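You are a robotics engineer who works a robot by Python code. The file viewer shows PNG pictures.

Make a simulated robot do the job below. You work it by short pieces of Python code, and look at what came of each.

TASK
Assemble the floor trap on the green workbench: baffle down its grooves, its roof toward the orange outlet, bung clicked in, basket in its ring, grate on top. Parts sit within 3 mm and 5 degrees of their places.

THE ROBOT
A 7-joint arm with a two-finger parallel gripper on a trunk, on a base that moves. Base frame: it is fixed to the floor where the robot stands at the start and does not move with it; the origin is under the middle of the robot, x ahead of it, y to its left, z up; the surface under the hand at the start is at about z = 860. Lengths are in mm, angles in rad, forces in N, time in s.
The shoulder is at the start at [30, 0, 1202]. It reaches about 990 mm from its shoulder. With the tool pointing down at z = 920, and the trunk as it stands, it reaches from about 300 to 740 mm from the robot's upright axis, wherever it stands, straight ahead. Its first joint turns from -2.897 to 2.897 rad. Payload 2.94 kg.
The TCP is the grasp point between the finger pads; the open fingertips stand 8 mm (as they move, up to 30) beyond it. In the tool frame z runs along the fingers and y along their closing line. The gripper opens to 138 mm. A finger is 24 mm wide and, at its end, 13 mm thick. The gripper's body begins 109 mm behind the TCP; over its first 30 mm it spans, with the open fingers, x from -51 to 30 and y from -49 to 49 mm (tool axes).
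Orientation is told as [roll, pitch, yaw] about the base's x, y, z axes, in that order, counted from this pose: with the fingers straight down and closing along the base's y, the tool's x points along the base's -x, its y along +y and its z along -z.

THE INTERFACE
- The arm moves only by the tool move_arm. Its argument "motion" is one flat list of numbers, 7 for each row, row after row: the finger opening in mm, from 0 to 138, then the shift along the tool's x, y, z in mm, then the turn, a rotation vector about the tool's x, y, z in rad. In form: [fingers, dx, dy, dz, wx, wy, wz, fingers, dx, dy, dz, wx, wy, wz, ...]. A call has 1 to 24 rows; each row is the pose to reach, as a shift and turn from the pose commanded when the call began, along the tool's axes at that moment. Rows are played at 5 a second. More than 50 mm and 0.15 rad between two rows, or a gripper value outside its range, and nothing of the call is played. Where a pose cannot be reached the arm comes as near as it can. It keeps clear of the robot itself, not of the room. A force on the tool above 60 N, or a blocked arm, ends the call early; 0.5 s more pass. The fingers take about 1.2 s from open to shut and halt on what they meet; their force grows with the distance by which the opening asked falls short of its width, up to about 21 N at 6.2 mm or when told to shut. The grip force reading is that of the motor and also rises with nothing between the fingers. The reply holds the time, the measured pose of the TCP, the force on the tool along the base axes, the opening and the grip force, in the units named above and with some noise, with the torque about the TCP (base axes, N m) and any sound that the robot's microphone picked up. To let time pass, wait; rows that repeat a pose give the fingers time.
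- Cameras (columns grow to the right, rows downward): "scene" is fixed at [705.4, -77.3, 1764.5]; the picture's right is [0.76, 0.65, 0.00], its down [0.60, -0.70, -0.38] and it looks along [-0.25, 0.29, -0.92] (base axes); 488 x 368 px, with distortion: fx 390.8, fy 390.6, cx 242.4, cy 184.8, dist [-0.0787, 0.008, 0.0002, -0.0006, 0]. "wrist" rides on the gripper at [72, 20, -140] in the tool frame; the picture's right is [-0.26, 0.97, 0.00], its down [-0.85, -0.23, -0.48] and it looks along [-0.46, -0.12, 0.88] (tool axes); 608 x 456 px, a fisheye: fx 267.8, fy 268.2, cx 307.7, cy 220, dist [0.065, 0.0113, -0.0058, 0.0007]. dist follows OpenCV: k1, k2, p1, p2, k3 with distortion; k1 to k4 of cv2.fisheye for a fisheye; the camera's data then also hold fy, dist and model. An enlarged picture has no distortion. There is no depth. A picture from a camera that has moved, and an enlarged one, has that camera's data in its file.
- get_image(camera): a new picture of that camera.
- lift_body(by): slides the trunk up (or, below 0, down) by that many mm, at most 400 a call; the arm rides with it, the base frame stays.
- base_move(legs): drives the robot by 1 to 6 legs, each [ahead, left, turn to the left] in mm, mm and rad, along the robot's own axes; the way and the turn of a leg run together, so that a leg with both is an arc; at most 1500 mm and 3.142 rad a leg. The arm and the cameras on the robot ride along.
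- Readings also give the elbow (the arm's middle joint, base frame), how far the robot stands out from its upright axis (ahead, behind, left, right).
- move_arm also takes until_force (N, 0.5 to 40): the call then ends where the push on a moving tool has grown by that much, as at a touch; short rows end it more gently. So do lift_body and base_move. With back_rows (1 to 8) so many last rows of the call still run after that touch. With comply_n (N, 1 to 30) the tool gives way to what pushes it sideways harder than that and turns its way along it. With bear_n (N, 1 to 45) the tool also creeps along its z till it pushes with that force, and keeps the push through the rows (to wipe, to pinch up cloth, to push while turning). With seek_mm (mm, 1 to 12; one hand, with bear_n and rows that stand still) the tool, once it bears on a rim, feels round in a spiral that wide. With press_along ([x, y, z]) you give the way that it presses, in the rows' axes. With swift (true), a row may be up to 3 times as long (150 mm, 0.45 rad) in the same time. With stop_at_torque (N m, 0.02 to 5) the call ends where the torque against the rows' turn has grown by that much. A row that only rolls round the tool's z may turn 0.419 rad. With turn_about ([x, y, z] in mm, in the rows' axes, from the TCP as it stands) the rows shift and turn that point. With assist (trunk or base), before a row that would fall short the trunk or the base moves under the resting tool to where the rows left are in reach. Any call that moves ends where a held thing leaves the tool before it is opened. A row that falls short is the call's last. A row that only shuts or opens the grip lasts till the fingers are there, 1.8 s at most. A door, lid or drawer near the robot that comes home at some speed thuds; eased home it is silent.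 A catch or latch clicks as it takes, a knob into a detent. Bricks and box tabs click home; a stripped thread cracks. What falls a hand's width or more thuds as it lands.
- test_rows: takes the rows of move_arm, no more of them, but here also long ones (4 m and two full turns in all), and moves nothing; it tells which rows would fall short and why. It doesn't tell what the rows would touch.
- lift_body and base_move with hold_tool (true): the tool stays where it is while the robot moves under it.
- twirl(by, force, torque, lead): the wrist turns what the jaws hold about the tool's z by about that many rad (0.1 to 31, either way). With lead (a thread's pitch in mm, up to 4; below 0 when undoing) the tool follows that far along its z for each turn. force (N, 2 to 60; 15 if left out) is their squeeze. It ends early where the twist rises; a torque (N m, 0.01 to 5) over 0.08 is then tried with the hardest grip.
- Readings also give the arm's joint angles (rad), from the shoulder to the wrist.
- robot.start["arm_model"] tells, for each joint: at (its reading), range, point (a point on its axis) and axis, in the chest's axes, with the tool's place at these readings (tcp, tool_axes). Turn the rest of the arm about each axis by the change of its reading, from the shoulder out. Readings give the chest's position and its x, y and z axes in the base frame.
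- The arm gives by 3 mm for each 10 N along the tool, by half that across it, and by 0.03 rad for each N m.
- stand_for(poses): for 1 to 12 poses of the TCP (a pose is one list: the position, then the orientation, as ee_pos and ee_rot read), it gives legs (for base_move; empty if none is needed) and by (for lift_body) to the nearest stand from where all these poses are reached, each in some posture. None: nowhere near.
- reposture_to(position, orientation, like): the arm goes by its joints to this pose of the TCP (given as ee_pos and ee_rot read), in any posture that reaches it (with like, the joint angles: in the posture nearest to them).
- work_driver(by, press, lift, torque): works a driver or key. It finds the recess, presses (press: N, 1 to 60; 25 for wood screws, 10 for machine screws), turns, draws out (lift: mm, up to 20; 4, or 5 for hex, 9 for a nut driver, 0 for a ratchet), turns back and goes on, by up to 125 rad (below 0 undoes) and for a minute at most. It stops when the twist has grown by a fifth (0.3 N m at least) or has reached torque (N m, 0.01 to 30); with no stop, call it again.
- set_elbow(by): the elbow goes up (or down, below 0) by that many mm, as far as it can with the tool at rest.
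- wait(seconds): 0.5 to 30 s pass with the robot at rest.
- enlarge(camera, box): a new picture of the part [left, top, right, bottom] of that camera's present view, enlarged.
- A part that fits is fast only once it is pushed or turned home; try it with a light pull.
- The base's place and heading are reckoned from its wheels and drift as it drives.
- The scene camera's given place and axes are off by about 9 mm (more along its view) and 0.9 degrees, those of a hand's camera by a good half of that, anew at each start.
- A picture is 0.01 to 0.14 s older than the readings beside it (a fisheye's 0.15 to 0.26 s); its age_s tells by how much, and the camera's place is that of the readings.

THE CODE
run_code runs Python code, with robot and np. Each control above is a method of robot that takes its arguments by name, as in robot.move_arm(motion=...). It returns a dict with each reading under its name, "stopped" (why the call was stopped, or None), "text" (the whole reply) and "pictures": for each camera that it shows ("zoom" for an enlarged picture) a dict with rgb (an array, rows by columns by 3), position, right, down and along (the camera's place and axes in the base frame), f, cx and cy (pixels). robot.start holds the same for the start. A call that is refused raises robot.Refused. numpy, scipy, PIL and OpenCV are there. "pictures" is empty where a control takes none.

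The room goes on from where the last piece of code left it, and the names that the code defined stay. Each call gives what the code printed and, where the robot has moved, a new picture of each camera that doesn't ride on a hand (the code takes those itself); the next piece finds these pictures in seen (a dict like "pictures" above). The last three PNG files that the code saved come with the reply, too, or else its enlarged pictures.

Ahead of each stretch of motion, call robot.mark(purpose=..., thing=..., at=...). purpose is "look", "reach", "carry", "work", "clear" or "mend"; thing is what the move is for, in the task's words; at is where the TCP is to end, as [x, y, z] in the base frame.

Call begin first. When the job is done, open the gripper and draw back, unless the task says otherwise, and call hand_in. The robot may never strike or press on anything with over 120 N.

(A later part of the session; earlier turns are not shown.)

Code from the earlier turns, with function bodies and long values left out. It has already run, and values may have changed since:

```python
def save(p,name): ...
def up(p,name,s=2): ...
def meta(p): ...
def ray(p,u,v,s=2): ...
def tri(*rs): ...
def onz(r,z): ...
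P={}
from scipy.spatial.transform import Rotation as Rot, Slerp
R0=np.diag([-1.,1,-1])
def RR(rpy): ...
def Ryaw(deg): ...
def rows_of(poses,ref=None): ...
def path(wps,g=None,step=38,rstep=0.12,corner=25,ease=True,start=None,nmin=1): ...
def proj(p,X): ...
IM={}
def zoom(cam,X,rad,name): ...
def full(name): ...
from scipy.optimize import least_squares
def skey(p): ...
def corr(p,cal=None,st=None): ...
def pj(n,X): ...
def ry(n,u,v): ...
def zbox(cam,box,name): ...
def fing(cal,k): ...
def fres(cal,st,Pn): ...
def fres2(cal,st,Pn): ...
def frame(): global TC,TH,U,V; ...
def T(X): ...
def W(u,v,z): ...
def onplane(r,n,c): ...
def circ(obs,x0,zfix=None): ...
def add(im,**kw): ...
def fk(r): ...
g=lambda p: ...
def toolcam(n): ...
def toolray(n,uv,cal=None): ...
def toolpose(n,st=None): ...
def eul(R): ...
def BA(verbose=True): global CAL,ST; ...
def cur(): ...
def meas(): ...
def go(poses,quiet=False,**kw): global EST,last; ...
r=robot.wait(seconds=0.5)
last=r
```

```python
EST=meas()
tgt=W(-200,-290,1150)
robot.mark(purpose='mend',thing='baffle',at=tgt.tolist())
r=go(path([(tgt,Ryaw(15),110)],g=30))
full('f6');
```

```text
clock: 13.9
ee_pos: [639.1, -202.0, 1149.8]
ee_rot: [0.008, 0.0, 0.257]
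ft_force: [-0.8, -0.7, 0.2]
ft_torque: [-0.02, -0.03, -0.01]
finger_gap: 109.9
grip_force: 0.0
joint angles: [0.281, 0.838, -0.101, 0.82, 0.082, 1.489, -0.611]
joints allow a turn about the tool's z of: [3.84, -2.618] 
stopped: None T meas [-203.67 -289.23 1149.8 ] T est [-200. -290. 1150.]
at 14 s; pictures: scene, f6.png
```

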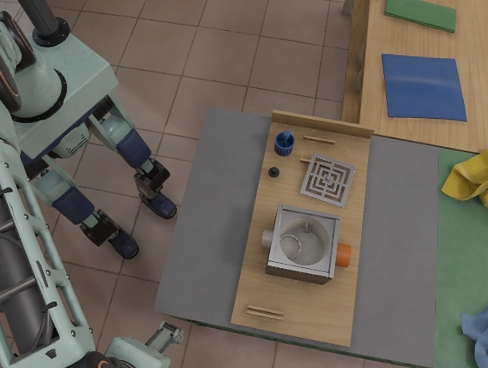

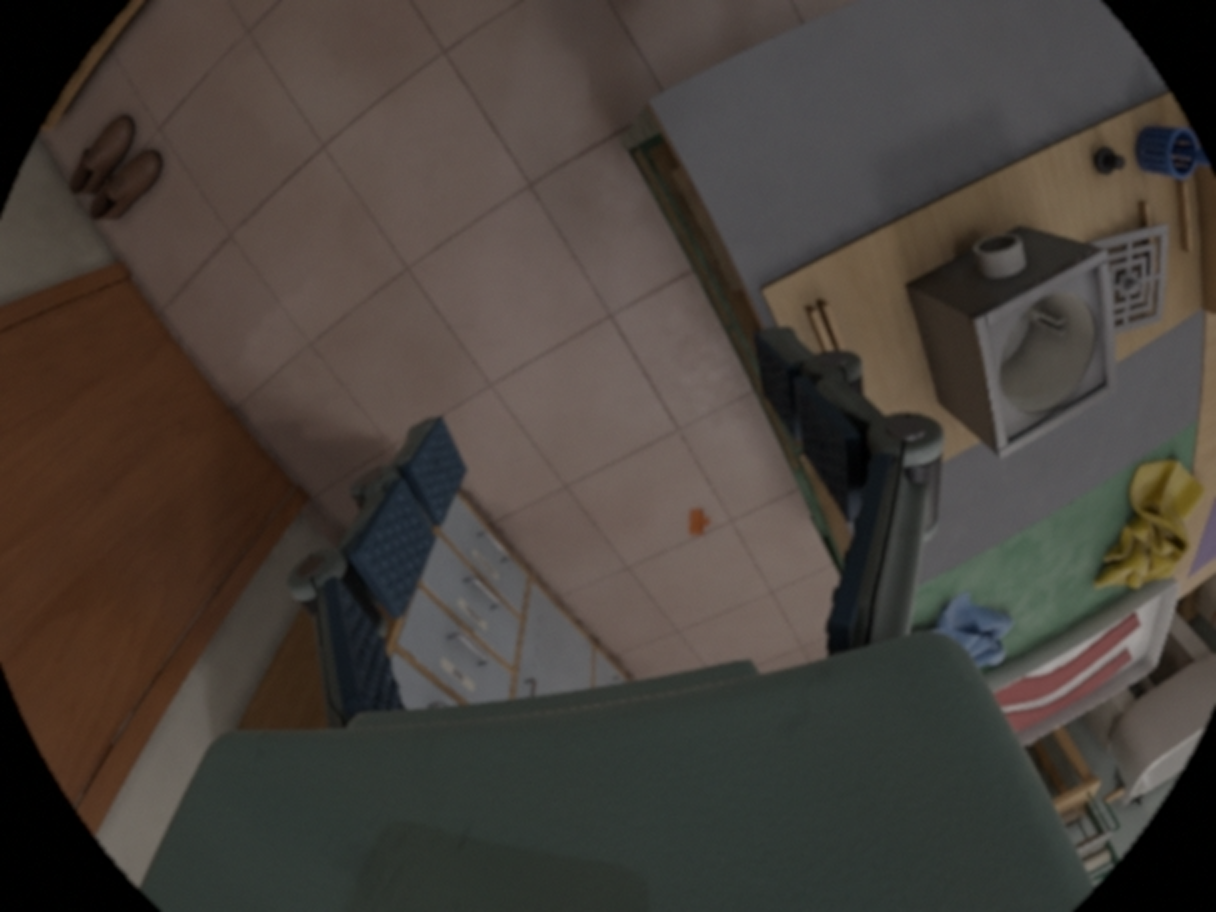

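```python
def ray(p,u,v,s=2):
    u=(u+.5)/s-.5; v=(v+.5)/s-.5
    a=(u-p['cx'])/p['f'];b=(v-p['cy'])/p.get('fy',p['f']);c=1.
    if p.get('model')=='fisheye':
        td=np.hypot(a,b);k=p['dist'];t=td
        for _ in range(30): t=td/(1+k[0]*t**2+k[1]*t**4+k[2]*t**6+k[3]*t**8)
        a,b,c=a/td*np.sin(t),b/td*np.sin(t),np.cos(t)
    elif p.get('model')=='radial':
        a0,b0=a,b;k=p['dist']
        for _ in range(20): r2=a*a+b*b;m=1+k[0]*r2+k[1]*r2*r2;a,b=a0/m,b0/m
    d=p['along']*c+p['right']*a+p['down']*b
    return np.array(p['position'],float), d/np.linalg.norm(d)
for n,im,uv,z in [('baffle','f6',(698,521),10),('bench corner','f6',(650,102),860),('bench foot','f6',(630,150),100),('bench far','f6',(1025,745),860),('cab1','f6',(470,490),0),('cab2','f6',(632,675),0),('wall1','f6',(130,265),0),('wall2','f6',(310,497),0),('shoe','f6',(160,160),0),('rack','f6',(140,10),0),('cabcorner','f5',(633,573),0),('cabcorner2','f5',(937,592),0),('rack2','f5',(120,272),0),('rack3','f5',(193,570),0),('wardrobe','f5',(105,245),0),('washer','f5',(1063,567),0),('far cab','f5',(1092,528),0)]:
    x=onz(ry(im,*uv),z);print(n,x,T(x))
zbox('wrist',[329,241,369,281],'fl6');zbox('wrist',[170,150,450,360],'wx');
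```

```text
baffle [1551.74   58.14   10.  ] [ 719.27 -510.04   10.  ]
bench corner [ 513.03 -164.74  860.  ] [-295.28 -194.94  860.  ]
bench foot [ 528.4  -148.47  100.  ] [-273.9 -188.3  100. ]
bench far [1567.78  676.58  860.  ] [1036.51   21.07  860.  ]
cab1 [1430.3  -620.27    0.  ] [  280.76 -1041.74     0.  ]
cab2 [2316.15 -138.54    0.  ] [ 1289.03 -1056.29     0.  ]
wall1 [  657.88 -1594.51     0.  ] [ -870.14 -1512.04     0.  ]
wall2 [ 1456.72 -1167.02     0.  ] [   35.69 -1531.2      0.  ]
shoe [  392.97 -1390.3      0.  ] [-1000.88 -1204.17     0.  ]
rack [  -24.18 -1399.88     0.  ] [-1369.13 -1007.96     0.  ]
cabcorner [1409.55 -680.26    0.  ] [  233.27 -1083.84     0.  ]
cabcorner2 [2375.74 -116.16    0.  ] [ 1351.94 -1066.       0.  ]
rack2 [-338.69 -799.17    0.  ] [-1348.66  -330.21     0.  ]
rack3 [  193.5  -1762.64     0.  ] [-1357.3  -1430.86     0.  ]
wardrobe [-418.68 -756.76    0.  ] [-1397.58  -254.02     0.  ]
washer [2818.73  304.85    0.  ] [1944.45 -916.31    0.  ]
far cab [2742.48  485.15    0.  ] [1966.42 -721.78    0.  ]
at 14 s; pictures: fl6.png, wx.png
```

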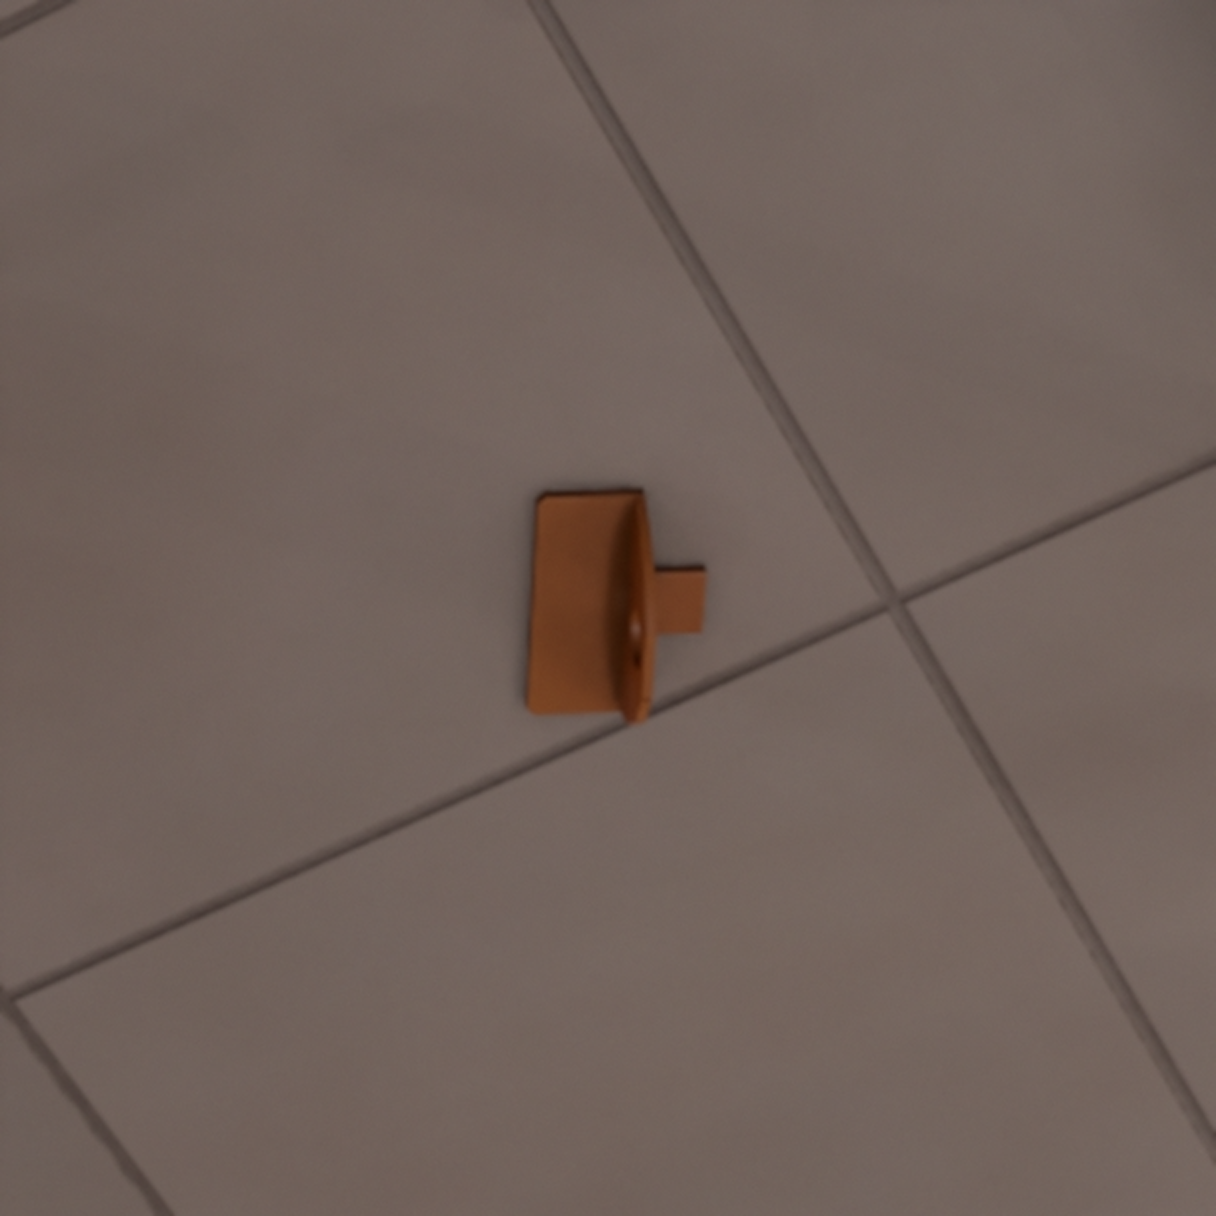

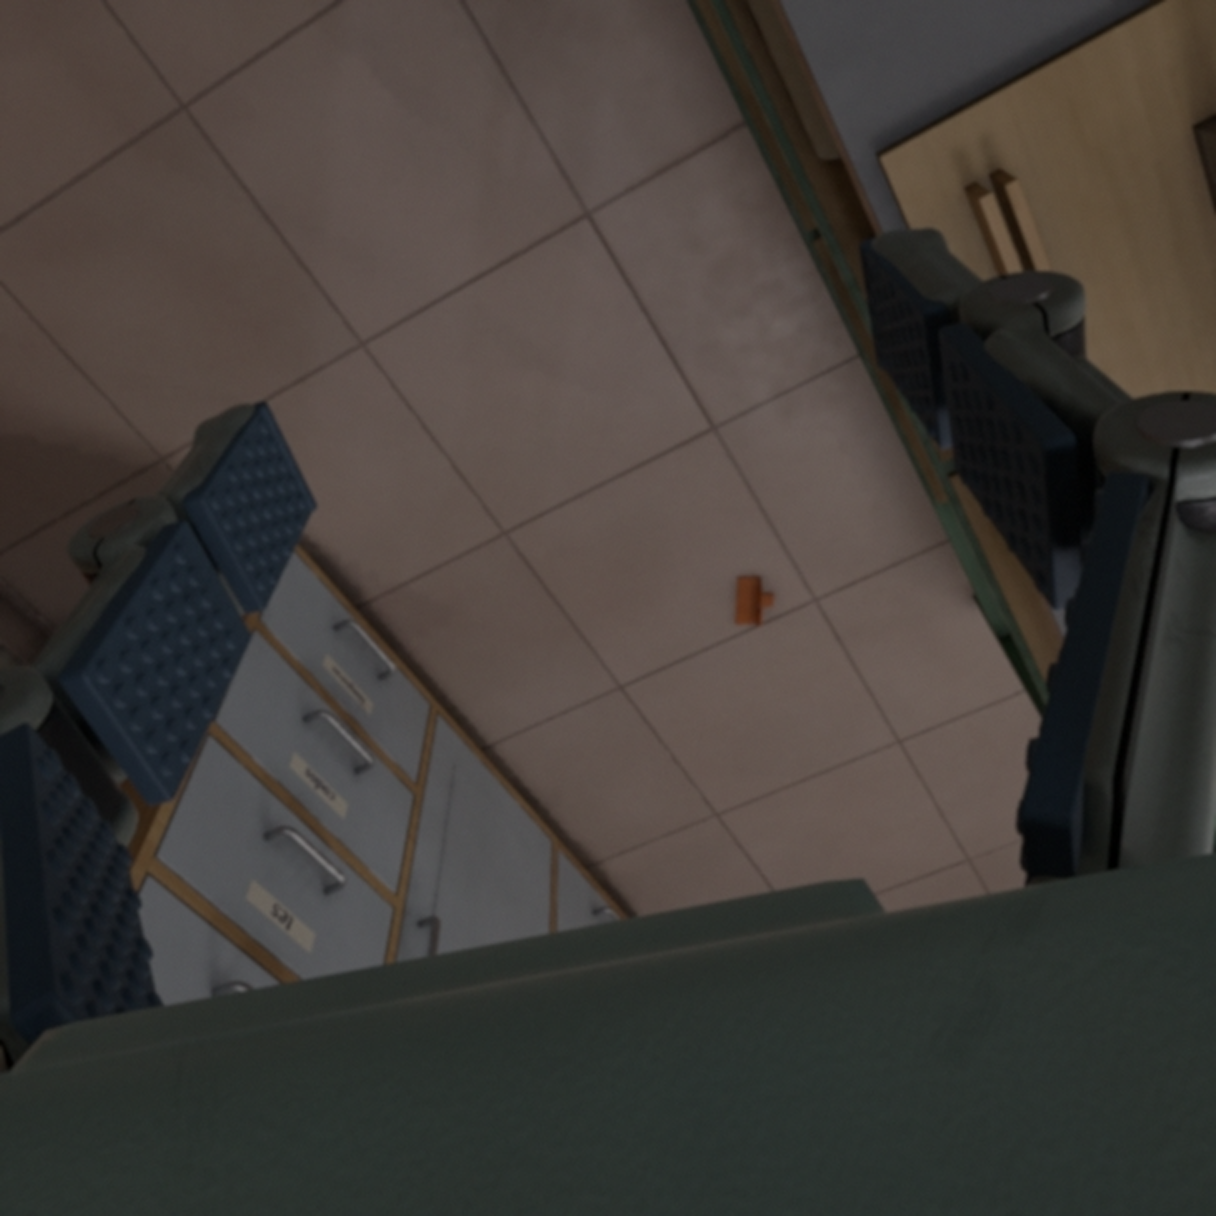

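```python
c=[onz(ry('fl6',*uv),4) for uv in [(536,498),(643,496),(642,714),(527,714),(705,572),(702,632)]]
for x in c: print(x,T(x))
d=c[3]-c[0]+c[2]-c[1];print(np.linalg.norm(d)/2,np.degrees(np.arctan2(d[1],d[0])))
# baffle model: origin at the middle of the plate's top edge, x along the length, y toward the roof, z up
ex=P['r6']-P['r5']+P['pRb']-P['pLb'];ex/=np.linalg.norm(ex)
ey=P['r2']-P['r1']+P['r3']-P['r4'];ey-=ex*(ey@ex);ey/=np.linalg.norm(ey);ez=np.cross(ex,ey)
o=(P['r6']+P['r5']+P['pRb']+P['pLb'])/4
BM={n:np.array([ex,ey,ez])@(P[n]-o) for n in ['r1','r2','r3','r4','r5','r6','tLb','tLf','tRb','tRf','bLb','bLk','pLb','pRb']}
for n in BM: print(n,BM[n])
def fitpose(cam,model,obs,p0,R0_):
    X=np.array([model[n] for n in obs]);uv=np.array(list(obs.values()),float)
    f=lambda x:((proj(cam,x[:3]+X@(Rot.from_rotvec(x[3:]).as_matrix()@R0_).T)+.5)*2-.5-uv).ravel()
    s=least_squares(f,np.r_[p0,0,0,0],x_scale='jac',loss='soft_l1',f_scale=2);print('fit res',s.fun.round(0))
    return s.x[:3],Rot.from_rotvec(s.x[3:]).as_matrix()@R0_
p,R=fitpose(corr(toolcam('b3'),None,{}),BM,dict(r1=(439,477),r2=(742,392),r3=(788,618),r5=(346,176),pLb=(311,184),bLb=(365,122),bLk=(338,131),tLb=(400,569),tLf=(435,560)),[0,0,34],R0)
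print(p,np.degrees(Rot.from_matrix(R@R0).as_rotvec()))
print(robot.stand_for(poses=[[1552,70,38,0,0,0.17],[1552,70,150,0,0,0.17]])['text'])
print(robot.test_rows(motion=rows_of([((480,80,1000),Ryaw(-20),60),((480,80,800),Ryaw(-20),60),((480,80,600),Ryaw(-20),60),((480,80,460),Ryaw(-20),60),((480,80,430),Ryaw(-20),60),((520,80,430),Ryaw(-20),60),((420,80,430),Ryaw(-20),60)]))['text'])
```

```text
[1515.89   35.47    4.  ] [ 676.91 -512.22    4.  ]
[1516.01   73.06    4.  ] [ 695.45 -479.51    4.  ]
[1613.07   79.09    4.  ] [ 783.   -521.86    4.  ]
[1611.94   37.45    4.  ] [ 761.59 -557.59    4.  ]
[1549.8   97.3    4. ] [ 736.78 -474.96    4.  ]
[1576.47   98.16    4.  ] [ 760.45 -487.29    4.  ]
96.63868026867561 2.374904422776149
r1 [-14.37   2.15   0.51]
r2 [-14.3   37.39   0.36]
r3 [14.81 37.5   0.08]
r4 [14.76  2.11 -0.07]
r5 [-48.39   1.96   0.42]
r6 [48.21  1.9   0.4 ]
tLb [-13.67  -2.09  24.12]
tLf [-13.65   1.17  24.14]
tRb [13.9  -2.   24.26]
tRf [13.88  1.11 23.88]
bLb [-48.24   2.37 -36.78]
bLk [-48.65  -0.97 -36.49]
pLb [-48.5   -1.96  -0.42]
pRb [48.68 -1.9  -0.4 ]
fit res [ 1. -2. -1.  0.  0.  0.  0. -0. -0. -0. -0.  3. -0. -1.  2.  0. -2.  1.]
[-0.27 -0.11 33.43] [ 1.3  -0.11  0.13]
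legs: [[1200.0, -150.0, 0.0]]
by: -400.0
would fall short: row 6 (row 6: joint 2 at its end (1 is at the shoulder); short by 7.0 mm and 0.0 rad; another posture of the arm reaches the last pose; with assist the robot looks for a place from which the rows are in reach)
at 14 s; pictures: scene
```

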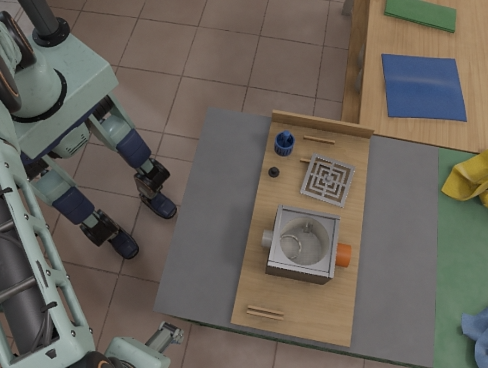

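```python
def show(r): print('\n'.join(l for l in r['text'].split('\n') if not l.startswith(('chest axes',))),'\nstopped:',r['stopped'])
def legs_to(wps,start=None):
    x,y,h=start if start is not None else last['robot x, y, heading'];out=[]
    for X,Y,H in wps:
        d=np.array([[np.cos(h),np.sin(h)],[-np.sin(h),np.cos(h)]])@[X-x,Y-y];t=H-h
        if abs(t)>1e-6:
            Vm=np.array([[np.sin(t),-(1-np.cos(t))],[1-np.cos(t),np.sin(t)]])/t;d=np.linalg.solve(Vm,d)
        out.append([float(d[0]),float(d[1]),float(t)]);x,y,h=X,Y,H
    return out
def WB(u,v,deg): x=W(u,v,0);return (x[0],x[1],TH+np.radians(deg))
robot.mark(purpose='mend',thing='baffle',at=[1563,73,42])
r=go(path([((470,80,1090),Ryaw(-27),60)]),quiet=True)
lg=legs_to([WB(-680,-400,0),WB(-490,-595,0),WB(-250,-595,0)]);print(lg)
r=robot.base_move(legs=lg);last=r;show(r);EST=meas()
b=last['robot x, y, heading'];print(T([b[0],b[1],0]),np.degrees(b[2]-TH))
full('f7');
```

```text
[[135.22796153116101, -595.2412656842895, 0.511504923031341], [189.99999999999997, -194.99999999999983, 0.0], [240.0, -3.629890289336511e-14, 0.0]]
clock: 25.4
ee_pos: [1109.3, -175.1, 1089.0]
ee_rot: [-0.001, 0.003, 0.033]
ft_force: [-0.5, 0.5, 0.1]
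ft_torque: [0.02, 0.02, -0.02]
finger_gap: 60.5
grip_force: 0.1
joint angles: [-0.318, 0.305, -0.157, 1.883, 0.058, 0.958, 0.613]
elbow: [869.0, -361.4, 1535.9]
trunk travel left (down, up): [-422.0, 32.0]
robot x, y, heading: [740.0, -473.9, 0.511]
stands out: [521.0, 283.0, 283.0, 283.0]
chest position: [741.6, -477.5, 1202.3] 
stopped: None
[-249.07 -575.68    0.  ] -0.08622573818787208
at 25 s; pictures: scene, f7.png
```

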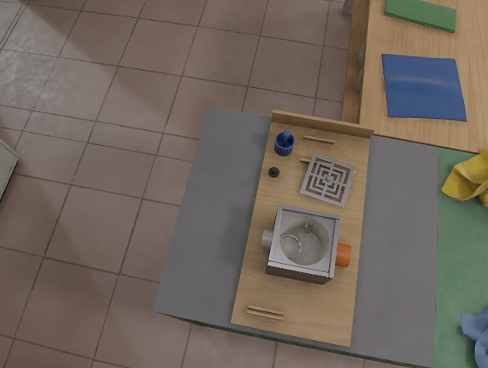

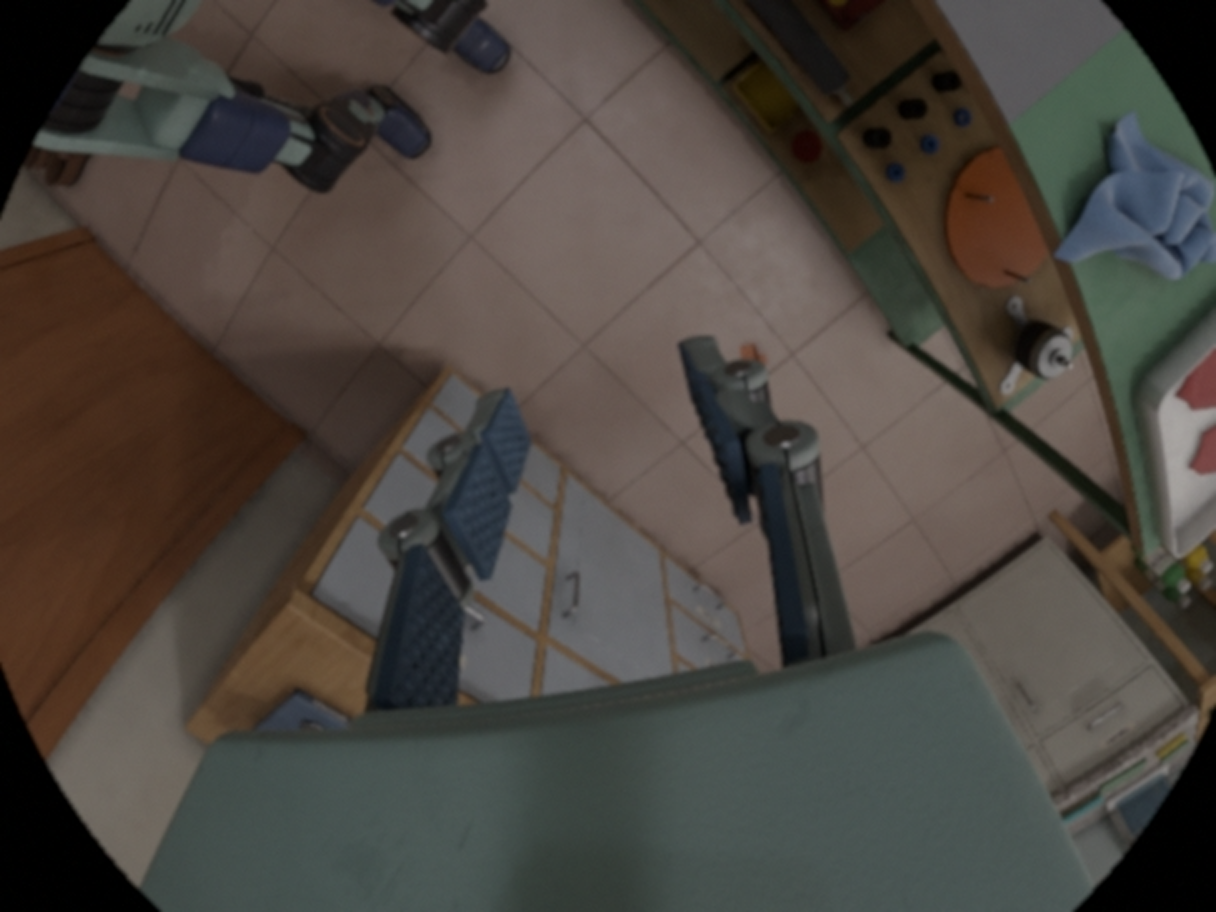

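```python
for n,im,uv,z in [('baffle corner','f7',(751,343),4),('tile','f7',(792,353),0),('tile before','fl6',(895,604),0),('tile2','f7',(588,120),0),('tile2 before','f6',(612,316),0),('bench edge','f7',(938,5),860),('bench edge','f7',(1012,125),860),('bench edge','f7',(1120,420),860),('cab','f7',(447,370),60),('cab','f7',(738,615),60),('cabtop','f7',(297,592),800),('leg','f7',(890,335),0)]:
    x=onz(ry(im,*uv),z);print(n,x,T(x))
```

```text
baffle corner [1509.22   83.18    4.  ] [ 694.5  -467.37    4.  ]
tile [1559.32  184.66   -0.  ] [ 787.92 -403.49   -0.  ]
tile before [1568.91  167.38    0.  ] [ 787.81 -423.25    0.  ]
tile2 [ 925.58 -176.62    0.  ] [  58.44 -407.6     0.  ]
tile2 before [ 922.06 -191.41    0.  ] [  48.13 -418.76    0.  ]
bench edge [958.52  93.51 860.  ] [ 219.61 -188.32  860.  ]
bench edge [1046.96  147.23  860.  ] [ 323.04 -184.87  860.  ]
bench edge [1336.27  310.35  860.  ] [ 655.16 -184.58  860.  ]
cab [1380.16 -641.14   60.  ] [  226.84 -1035.35    60.  ]
cab [2379.3   -63.04   60.  ] [ 1381.09 -1021.45    60.  ]
cabtop [1381.2  -644.76  800.  ] [  225.97 -1039.01   800.  ]
leg [1564.8   455.01    0.  ] [ 925.27 -170.57    0.  ]
at 25 s; pictures: none, as the robot has not moved
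```

```python
robot.mark(purpose='mend',thing='baffle',at=[1556,88,42])
r=robot.base_move(legs=legs_to([WB(285,-595,0)]));last=r;show(r)
if not r['stopped']:
    print(robot.stand_for(poses=[[1556,88,38,0,-.2,0.04],[1530,88,150,0,-.2,0.04]])['text'])
    r=robot.lift_body(by=-400);last=r;show(r)
EST=meas()
b=last['robot x, y, heading'];print(T([b[0],b[1],0]),np.degrees(b[2]-TH))
full('f8');zoom('wrist',(1556,82,10),90,'fl8');
```

```text
clock: 28.4
ee_pos: [1586.5, 67.7, 1090.0]
ee_rot: [-0.001, 0.004, 0.03]
ft_force: [-0.4, 0.2, -0.3]
ft_torque: [-0.06, 0.01, 0.0]
finger_gap: 60.5
grip_force: 0.1
joint angles: [-0.316, 0.307, -0.155, 1.881, 0.059, 0.96, 0.613]
elbow: [1344.2, -117.3, 1536.9]
trunk travel left (down, up): [-422.0, 32.0]
robot x, y, heading: [1218.8, -232.9, 0.508]
stands out: [522.0, 283.0, 283.0, 283.0]
chest position: [1218.3, -232.1, 1202.1] 
stopped: None
legs: [[75.0, 0.0, 0.0]]
by: -400.0
clock: 33.8
ee_pos: [1585.3, 66.1, 689.0]
ee_rot: [0.001, 0.002, 0.03]
ft_force: [-0.5, 0.6, 0.2]
ft_torque: [-0.02, 0.01, 0.02]
finger_gap: 60.5
grip_force: 0.1
joint angles: [-0.314, 0.305, -0.154, 1.881, 0.058, 0.96, 0.613]
elbow: [1341.5, -120.1, 1134.5]
trunk travel left (down, up): [-22.0, 432.0]
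robot x, y, heading: [1216.1, -231.5, 0.504]
stands out: [521.0, 283.0, 283.0, 283.0]
chest position: [1216.6, -234.1, 801.9] 
stopped: None
[ 284.73 -597.88    0.  ] -0.4872961947794487
at 34 s; pictures: scene, f8.png, fl8.png
```

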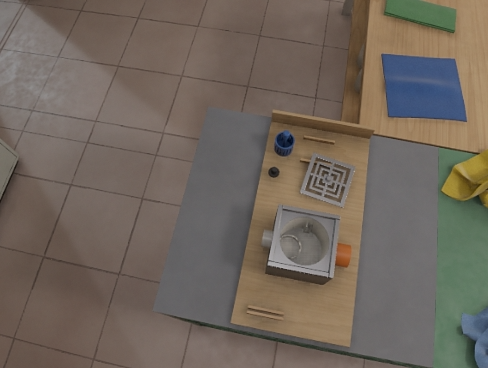

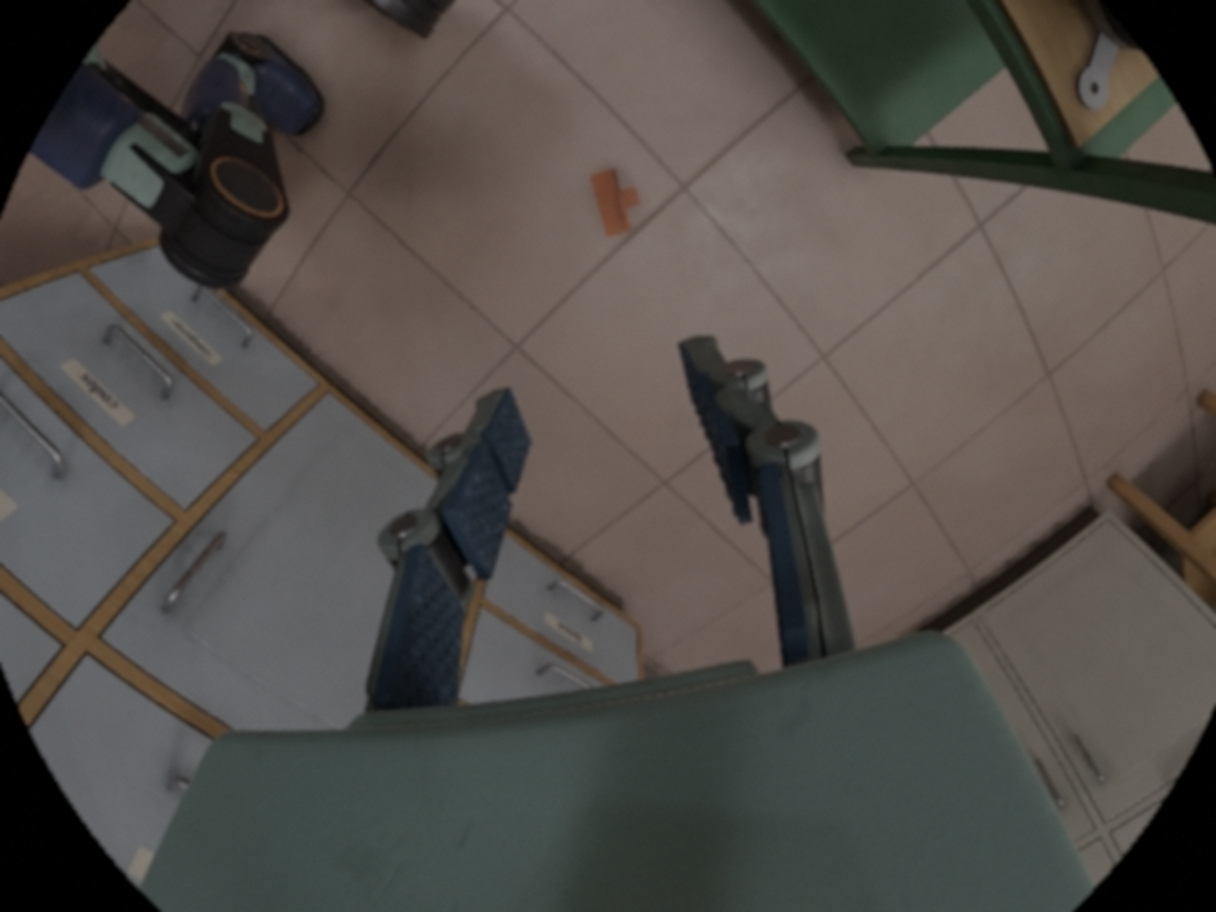

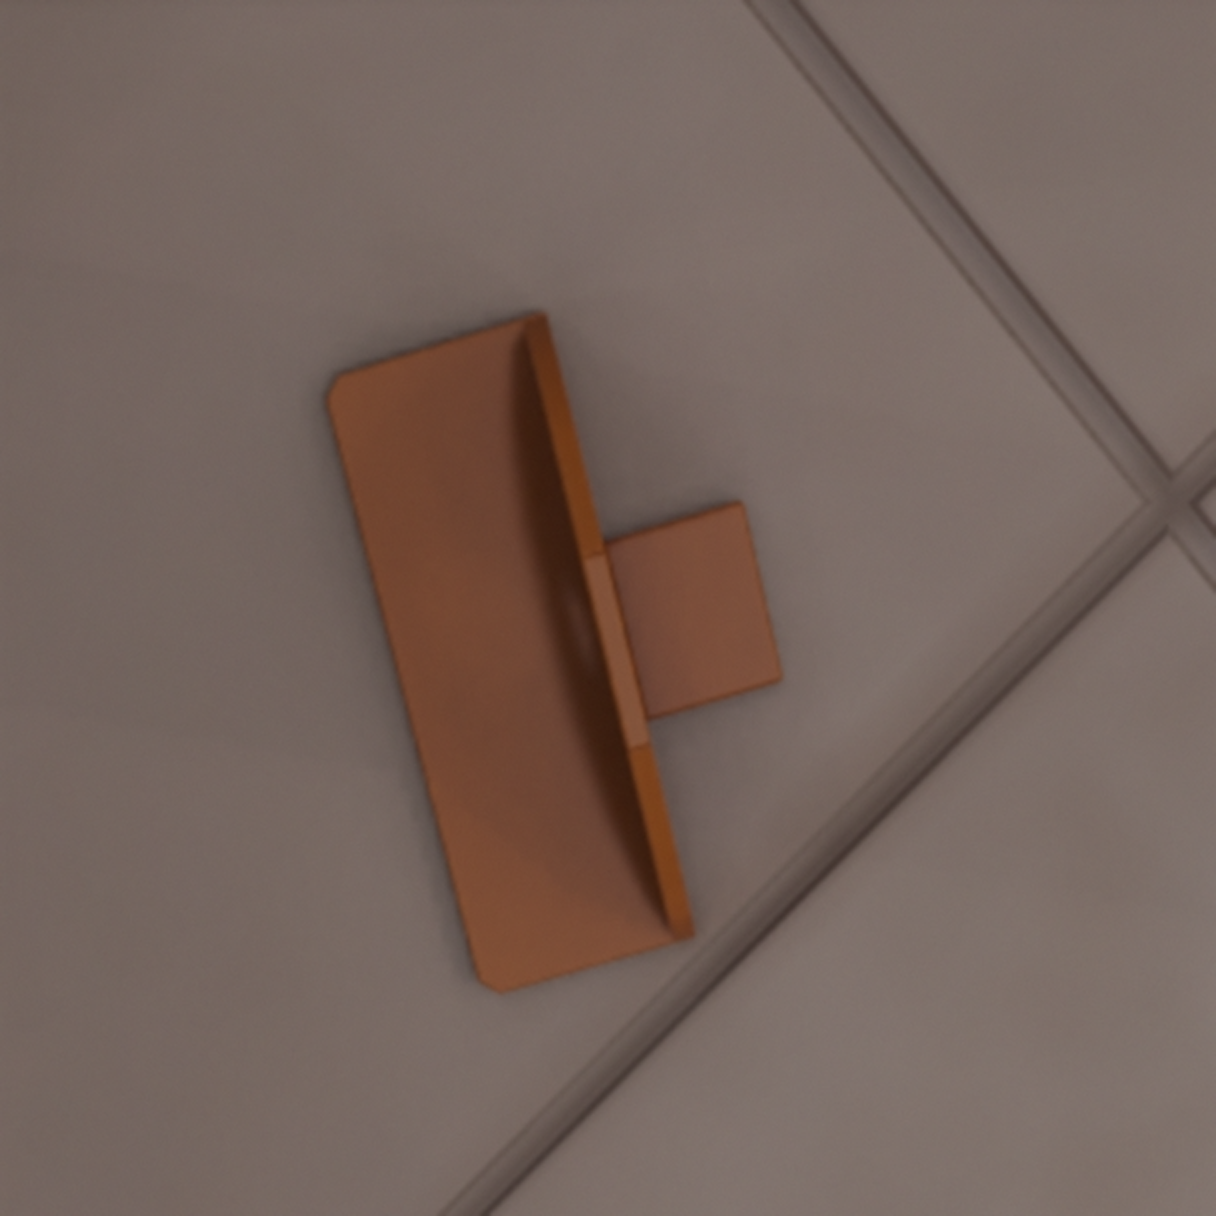

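```python
c=np.array([onz(ry('fl8',*uv),39.5) for uv in [(586,558),(605,553),(651,742),(631,747)]]);print(c,c.mean(0))
e=np.array([onz(ry('fl8',*uv),4) for uv in [(327,400),(480,980),(337,380),(502,993),(546,314),(694,936),(741,503),(782,680)]]);print(e)
d=e[1]-e[0];AZ=np.arctan2(d[1],d[0]);print(np.degrees(AZ))
RC=c.mean(0)
for lean in (0,12,20):
    Rf=RR([0,-np.radians(lean),AZ]);tip=np.r_[RC[:2],11];g=tip-29.5*Rf[:,2]
    ps=path([(g-110*Rf[:,2]+[0,0,150],Rf,40),(g-60*Rf[:,2],Rf,30),(g,Rf,30)],step=40)
    print(lean,g,Rf[:,2],len(ps),robot.test_rows(motion=rows_of(ps))['text'])
```

```text
[[1547.79   89.86   39.5 ]
 [1547.82   92.93   39.5 ]
 [1576.08   93.72   39.5 ]
 [1576.02   90.43   39.5 ]] [1561.93   91.73   39.5 ]
[[1517.04   54.59    4.  ]
 [1608.37   56.91    4.  ]
 [1514.66   56.91    4.  ]
 [1611.3    60.06    4.  ]
 [1513.65   92.02    4.  ]
 [1610.33   94.14    4.  ]
 [1547.71  116.51    4.  ]
 [1575.08  117.34    4.  ]]
1.4541485942944332
0 [1561.93   91.73   40.5 ] [ 0.  0. -1.] 18 every row is in reach
12 [1555.8    91.58   39.86] [ 0.21  0.01 -0.98] 18 every row is in reach
20 [1551.84   91.48   38.72] [ 0.34  0.01 -0.94] 18 every row is in reach
at 34 s; pictures: scene
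```

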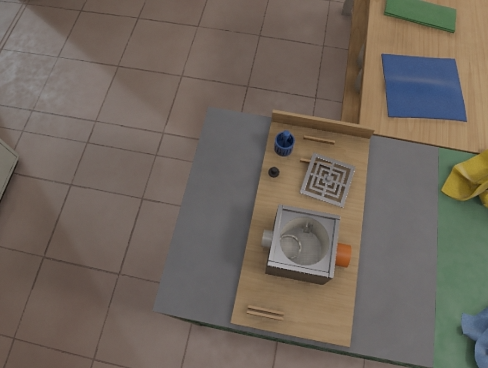

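```python
lean=12;Rf=RR([0,-np.radians(lean),AZ]);tip=np.r_[RC[:2],11];g=tip-29.5*Rf[:,2]
robot.mark(purpose='mend',thing='baffle',at=g.tolist())
r=go(path([(np.r_[g[:2]+[5,-10],330],Rf,36),(g-55*Rf[:,2],Rf,24)],step=38));show(r)
zoom('wrist',np.r_[RC[:2],15],68,'fl9');
```

```text
clock: 37.8
ee_pos: [1542.9, 88.9, 93.4]
ee_rot: [-0.001, -0.211, 0.019]
ft_force: [-0.1, -0.2, -0.3]
ft_torque: [-0.03, 0.0, 0.0]
finger_gap: 25.4
grip_force: 0.0
joint angles: [-0.553, 1.751, -0.168, 1.382, 0.237, -0.094, 0.843]
joints allow a turn about the tool's z of: [4.014, -3.84] 
stopped: None T meas [ 726.65 -478.9    93.4 ] T est [ 729.1  -477.54   93.65]
clock: 37.8
ee_pos: [1542.9, 88.9, 93.4]
ee_rot: [-0.001, -0.211, 0.019]
ft_force: [-0.1, -0.2, -0.3]
ft_torque: [-0.03, 0.0, 0.0]
finger_gap: 25.4
grip_force: 0.0
joint angles: [-0.553, 1.751, -0.168, 1.382, 0.237, -0.094, 0.843]
elbow: [1419.1, 85.5, 703.1]
joints allow a turn about the tool's z of: [4.014, -3.84]
trunk travel left (down, up): [-22.0, 432.0]
robot x, y, heading: [1216.1, -231.5, 0.504]
stands out: [471.0, 283.0, 283.0, 283.0]
chest position: [1216.6, -234.1, 801.9] 
stopped: None
at 38 s; pictures: scene, fl9.png
```

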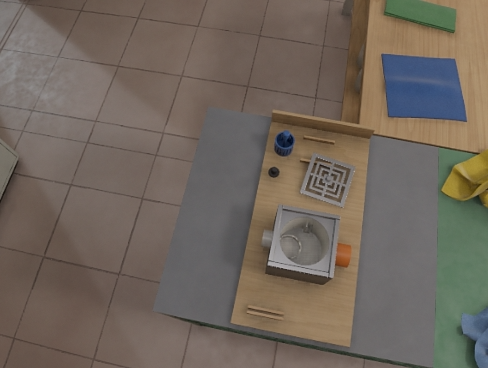

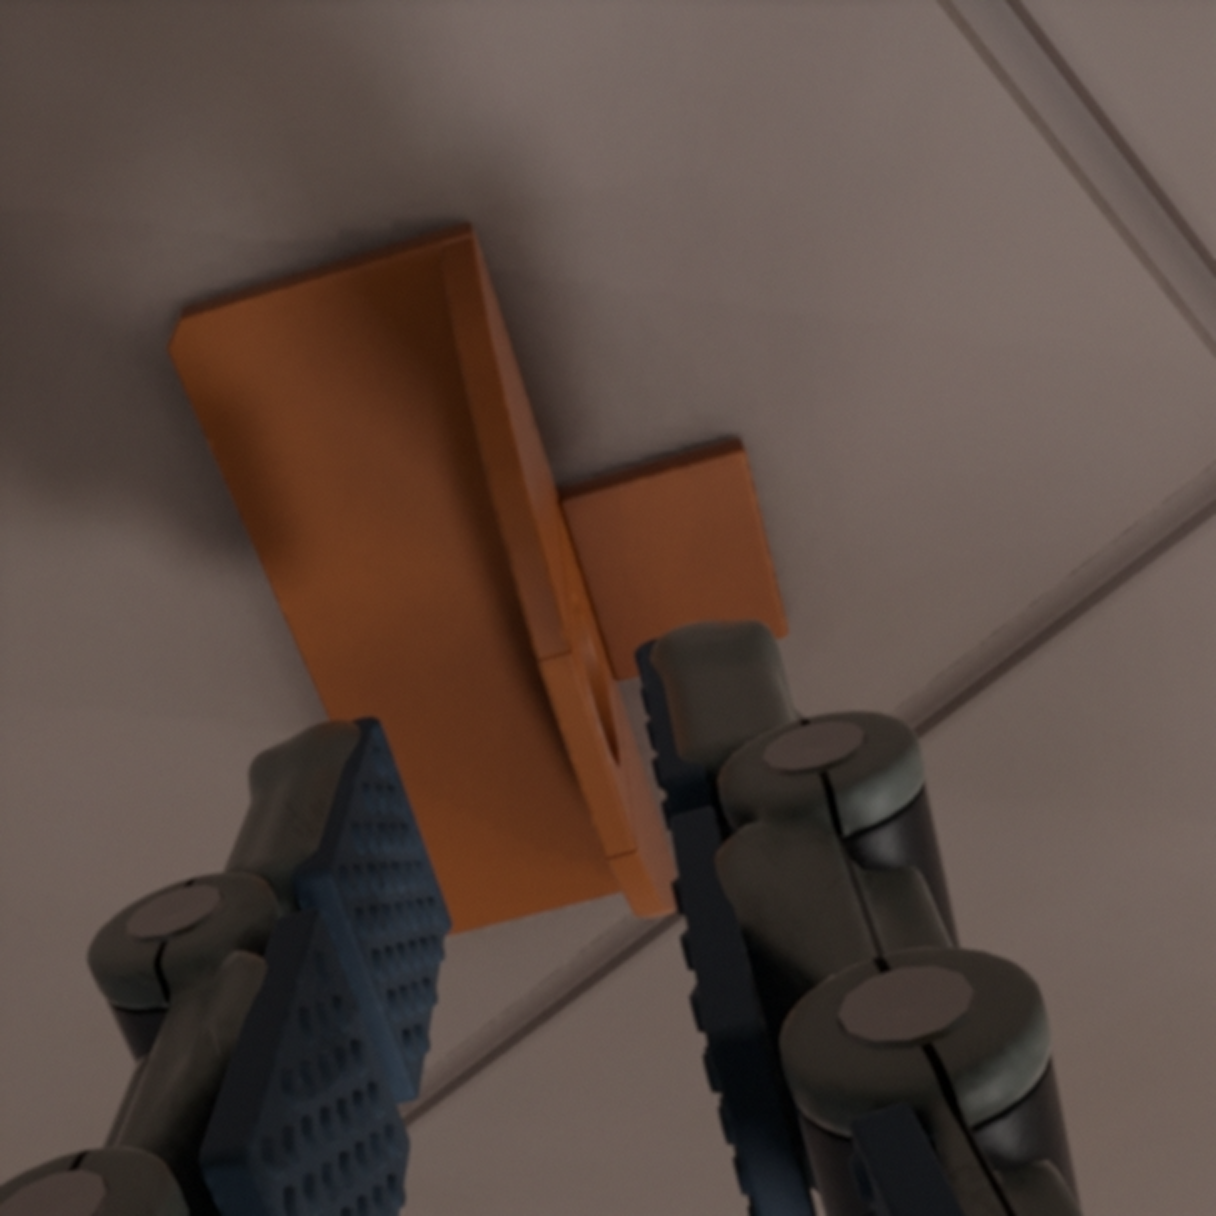

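```python
BM=dict(r1=(-14.55,2,0),r2=(-14.55,37.45,0),r3=(14.55,37.45,0),r4=(14.55,2,0),r5=(-48.4,2,0),r6=(48.4,2,0),pLb=(-48.5,-2,0),pRb=(48.5,-2,0),tLb=(-13.8,-1.8,24),tLf=(-13.8,1.6,24),tRb=(13.8,-1.8,24),tRf=(13.8,1.6,24),
 bLb=(-48.4,2,-35.4),bLk=(-48.4,-2,-35.4),bL2=(-45.7,2,-37.9),bRb=(48.4,2,-35.4),bR2=(45.7,2,-37.9),r2u=(-14.55,37.45,-3.1),r3u=(14.55,37.45,-3.1))
ob=dict(r2=(570,653),r2u=(540,660),r3=(635,851),r3u=(608,857),r5=(473,236),bLb=(181,320),bL2=(169,352),tLf=(744,450),tRf=(790,634))
p,R=fitpose(corr(IM['fl9']),BM,ob,[1562,93,2],np.array([[-1,0,0],[0,0,1],[0,1,0.]]).T)
print(p,R.T*1000)
for n,uv in ob.items(): print(n,onz(ry('fl9',*uv),BM[n][1]+2))
tp=toolpose('fl9');print(tp[0],eul(tp[1])*1000)
```

```text
fit res [  2.  -1.   8.  -2. -14.  -0. -12.   0.   0.  17.   1.   8.  -5.  -2.  -1. -21.  18.   1.]
[1540.62   94.56   37.84] [[ 430.     49.07  901.49]
 [ 901.9   -68.74 -426.45]
 [  41.04  996.43  -73.82]]
r2 [1549.34   94.01   39.45]
r2u [1549.29   90.66   39.45]
r3 [1577.71   94.73   39.45]
r3u [1577.66   91.46   39.45]
r5 [1515.92   93.43    4.  ]
bLb [1516.37   58.94    4.  ]
bL2 [1519.53   56.24    4.  ]
tLf [1549.51  117.86    3.6 ]
tRf [1576.51  118.82    3.6 ]
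[1541.9    89.72   93.89] [  -1.9  -210.73   20.91]
at 38 s; pictures: none, as the robot has not moved
```

```python
EST=tp
Rf=RR([0,-np.radians(12),np.radians(1.55)]);tip=np.array([1563.5,92.7,10.]);g=tip-29.5*Rf[:,2]
robot.mark(purpose='mend',thing='baffle',at=g.tolist())
ps=path([(g-36*Rf[:,2],Rf,20),(g,Rf,16)],g=20,step=14,corner=8)
GR=1.0
r=go(ps+[(g,Rf,GR)])
zoom('wrist',np.r_[RC[:2],15],68,'fl10');
```

```text
clock: 39.8
ee_pos: [1558.9, 93.1, 39.4]
ee_rot: [0.001, -0.204, 0.03]
ft_force: [-0.5, 0.2, 0.3]
ft_torque: [-0.03, 0.01, 0.0]
finger_gap: 3.9
grip_force: 19.3
joint angles: [-0.518, 1.93, -0.192, 1.1, 0.241, 0.007, 0.833]
joints allow a turn about the tool's z of: [4.712, -6.283] 
stopped: None T meas [ 742.66 -483.08   39.4 ] T est [ 741.04 -482.83   38.86]
at 40 s; pictures: scene, fl10.png
```

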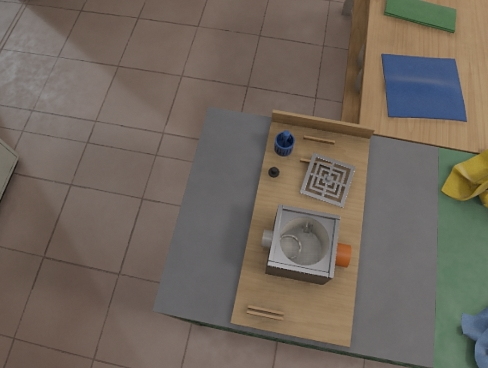

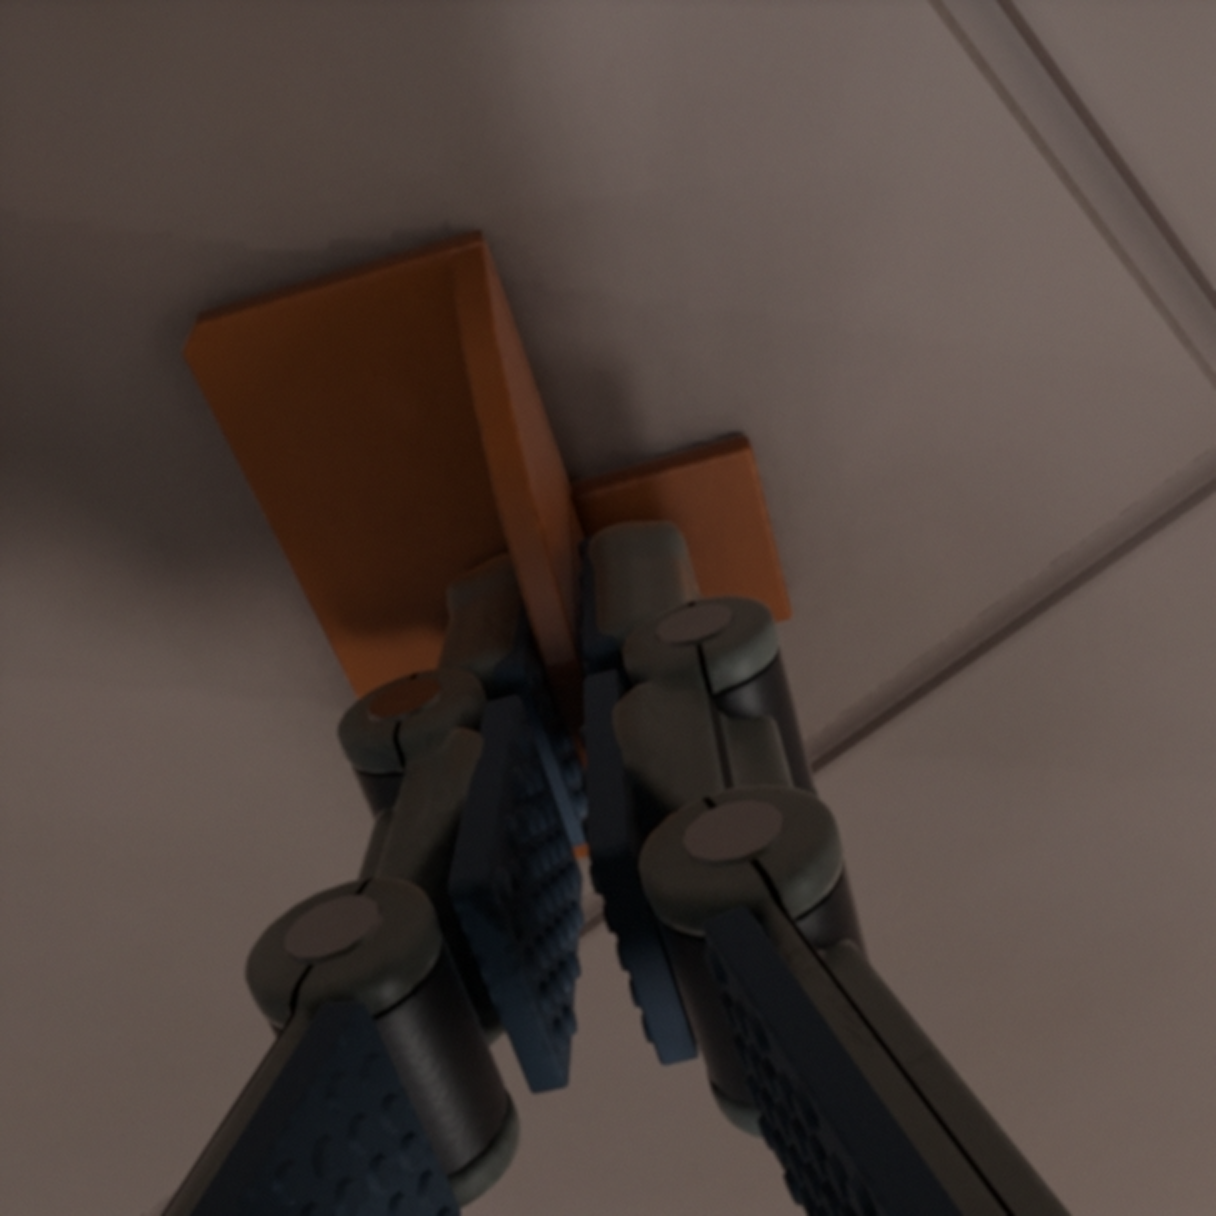

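```python
HB=[205,85,405,285]
def bright(n,gam=.6):
    im=np.asarray(IM[n]['rgb']).astype(float);im=(im/np.percentile(im,99.5)).clip(0,1)**gam*255
    up({'rgb':im},n+'.png')
zbox('wrist',HB,'h0');bright('h0')
robot.mark(purpose='mend',thing='baffle',at=(g+[0,0,60]).tolist())
r=go([(g+[0,0,z],Rf,GR) for z in (4,12,24,38,52,60)])
zbox('wrist',HB,'h1');bright('h1')
```

```text
clock: 41.9
ee_pos: [1560.4, 94.0, 98.8]
ee_rot: [0.001, -0.204, 0.03]
ft_force: [-0.3, 0.3, 0.5]
ft_torque: [-0.01, 0.0, 0.0]
finger_gap: 3.9
grip_force: 19.0
joint angles: [-0.508, 1.737, -0.162, 1.356, 0.218, -0.061, 0.803]
joints allow a turn about the tool's z of: [4.014, -4.363] 
stopped: None T meas [ 744.4  -483.04   98.8 ] T est [ 741.04 -482.83   98.86]
at 42 s; pictures: scene, h0.png, h1.png
```

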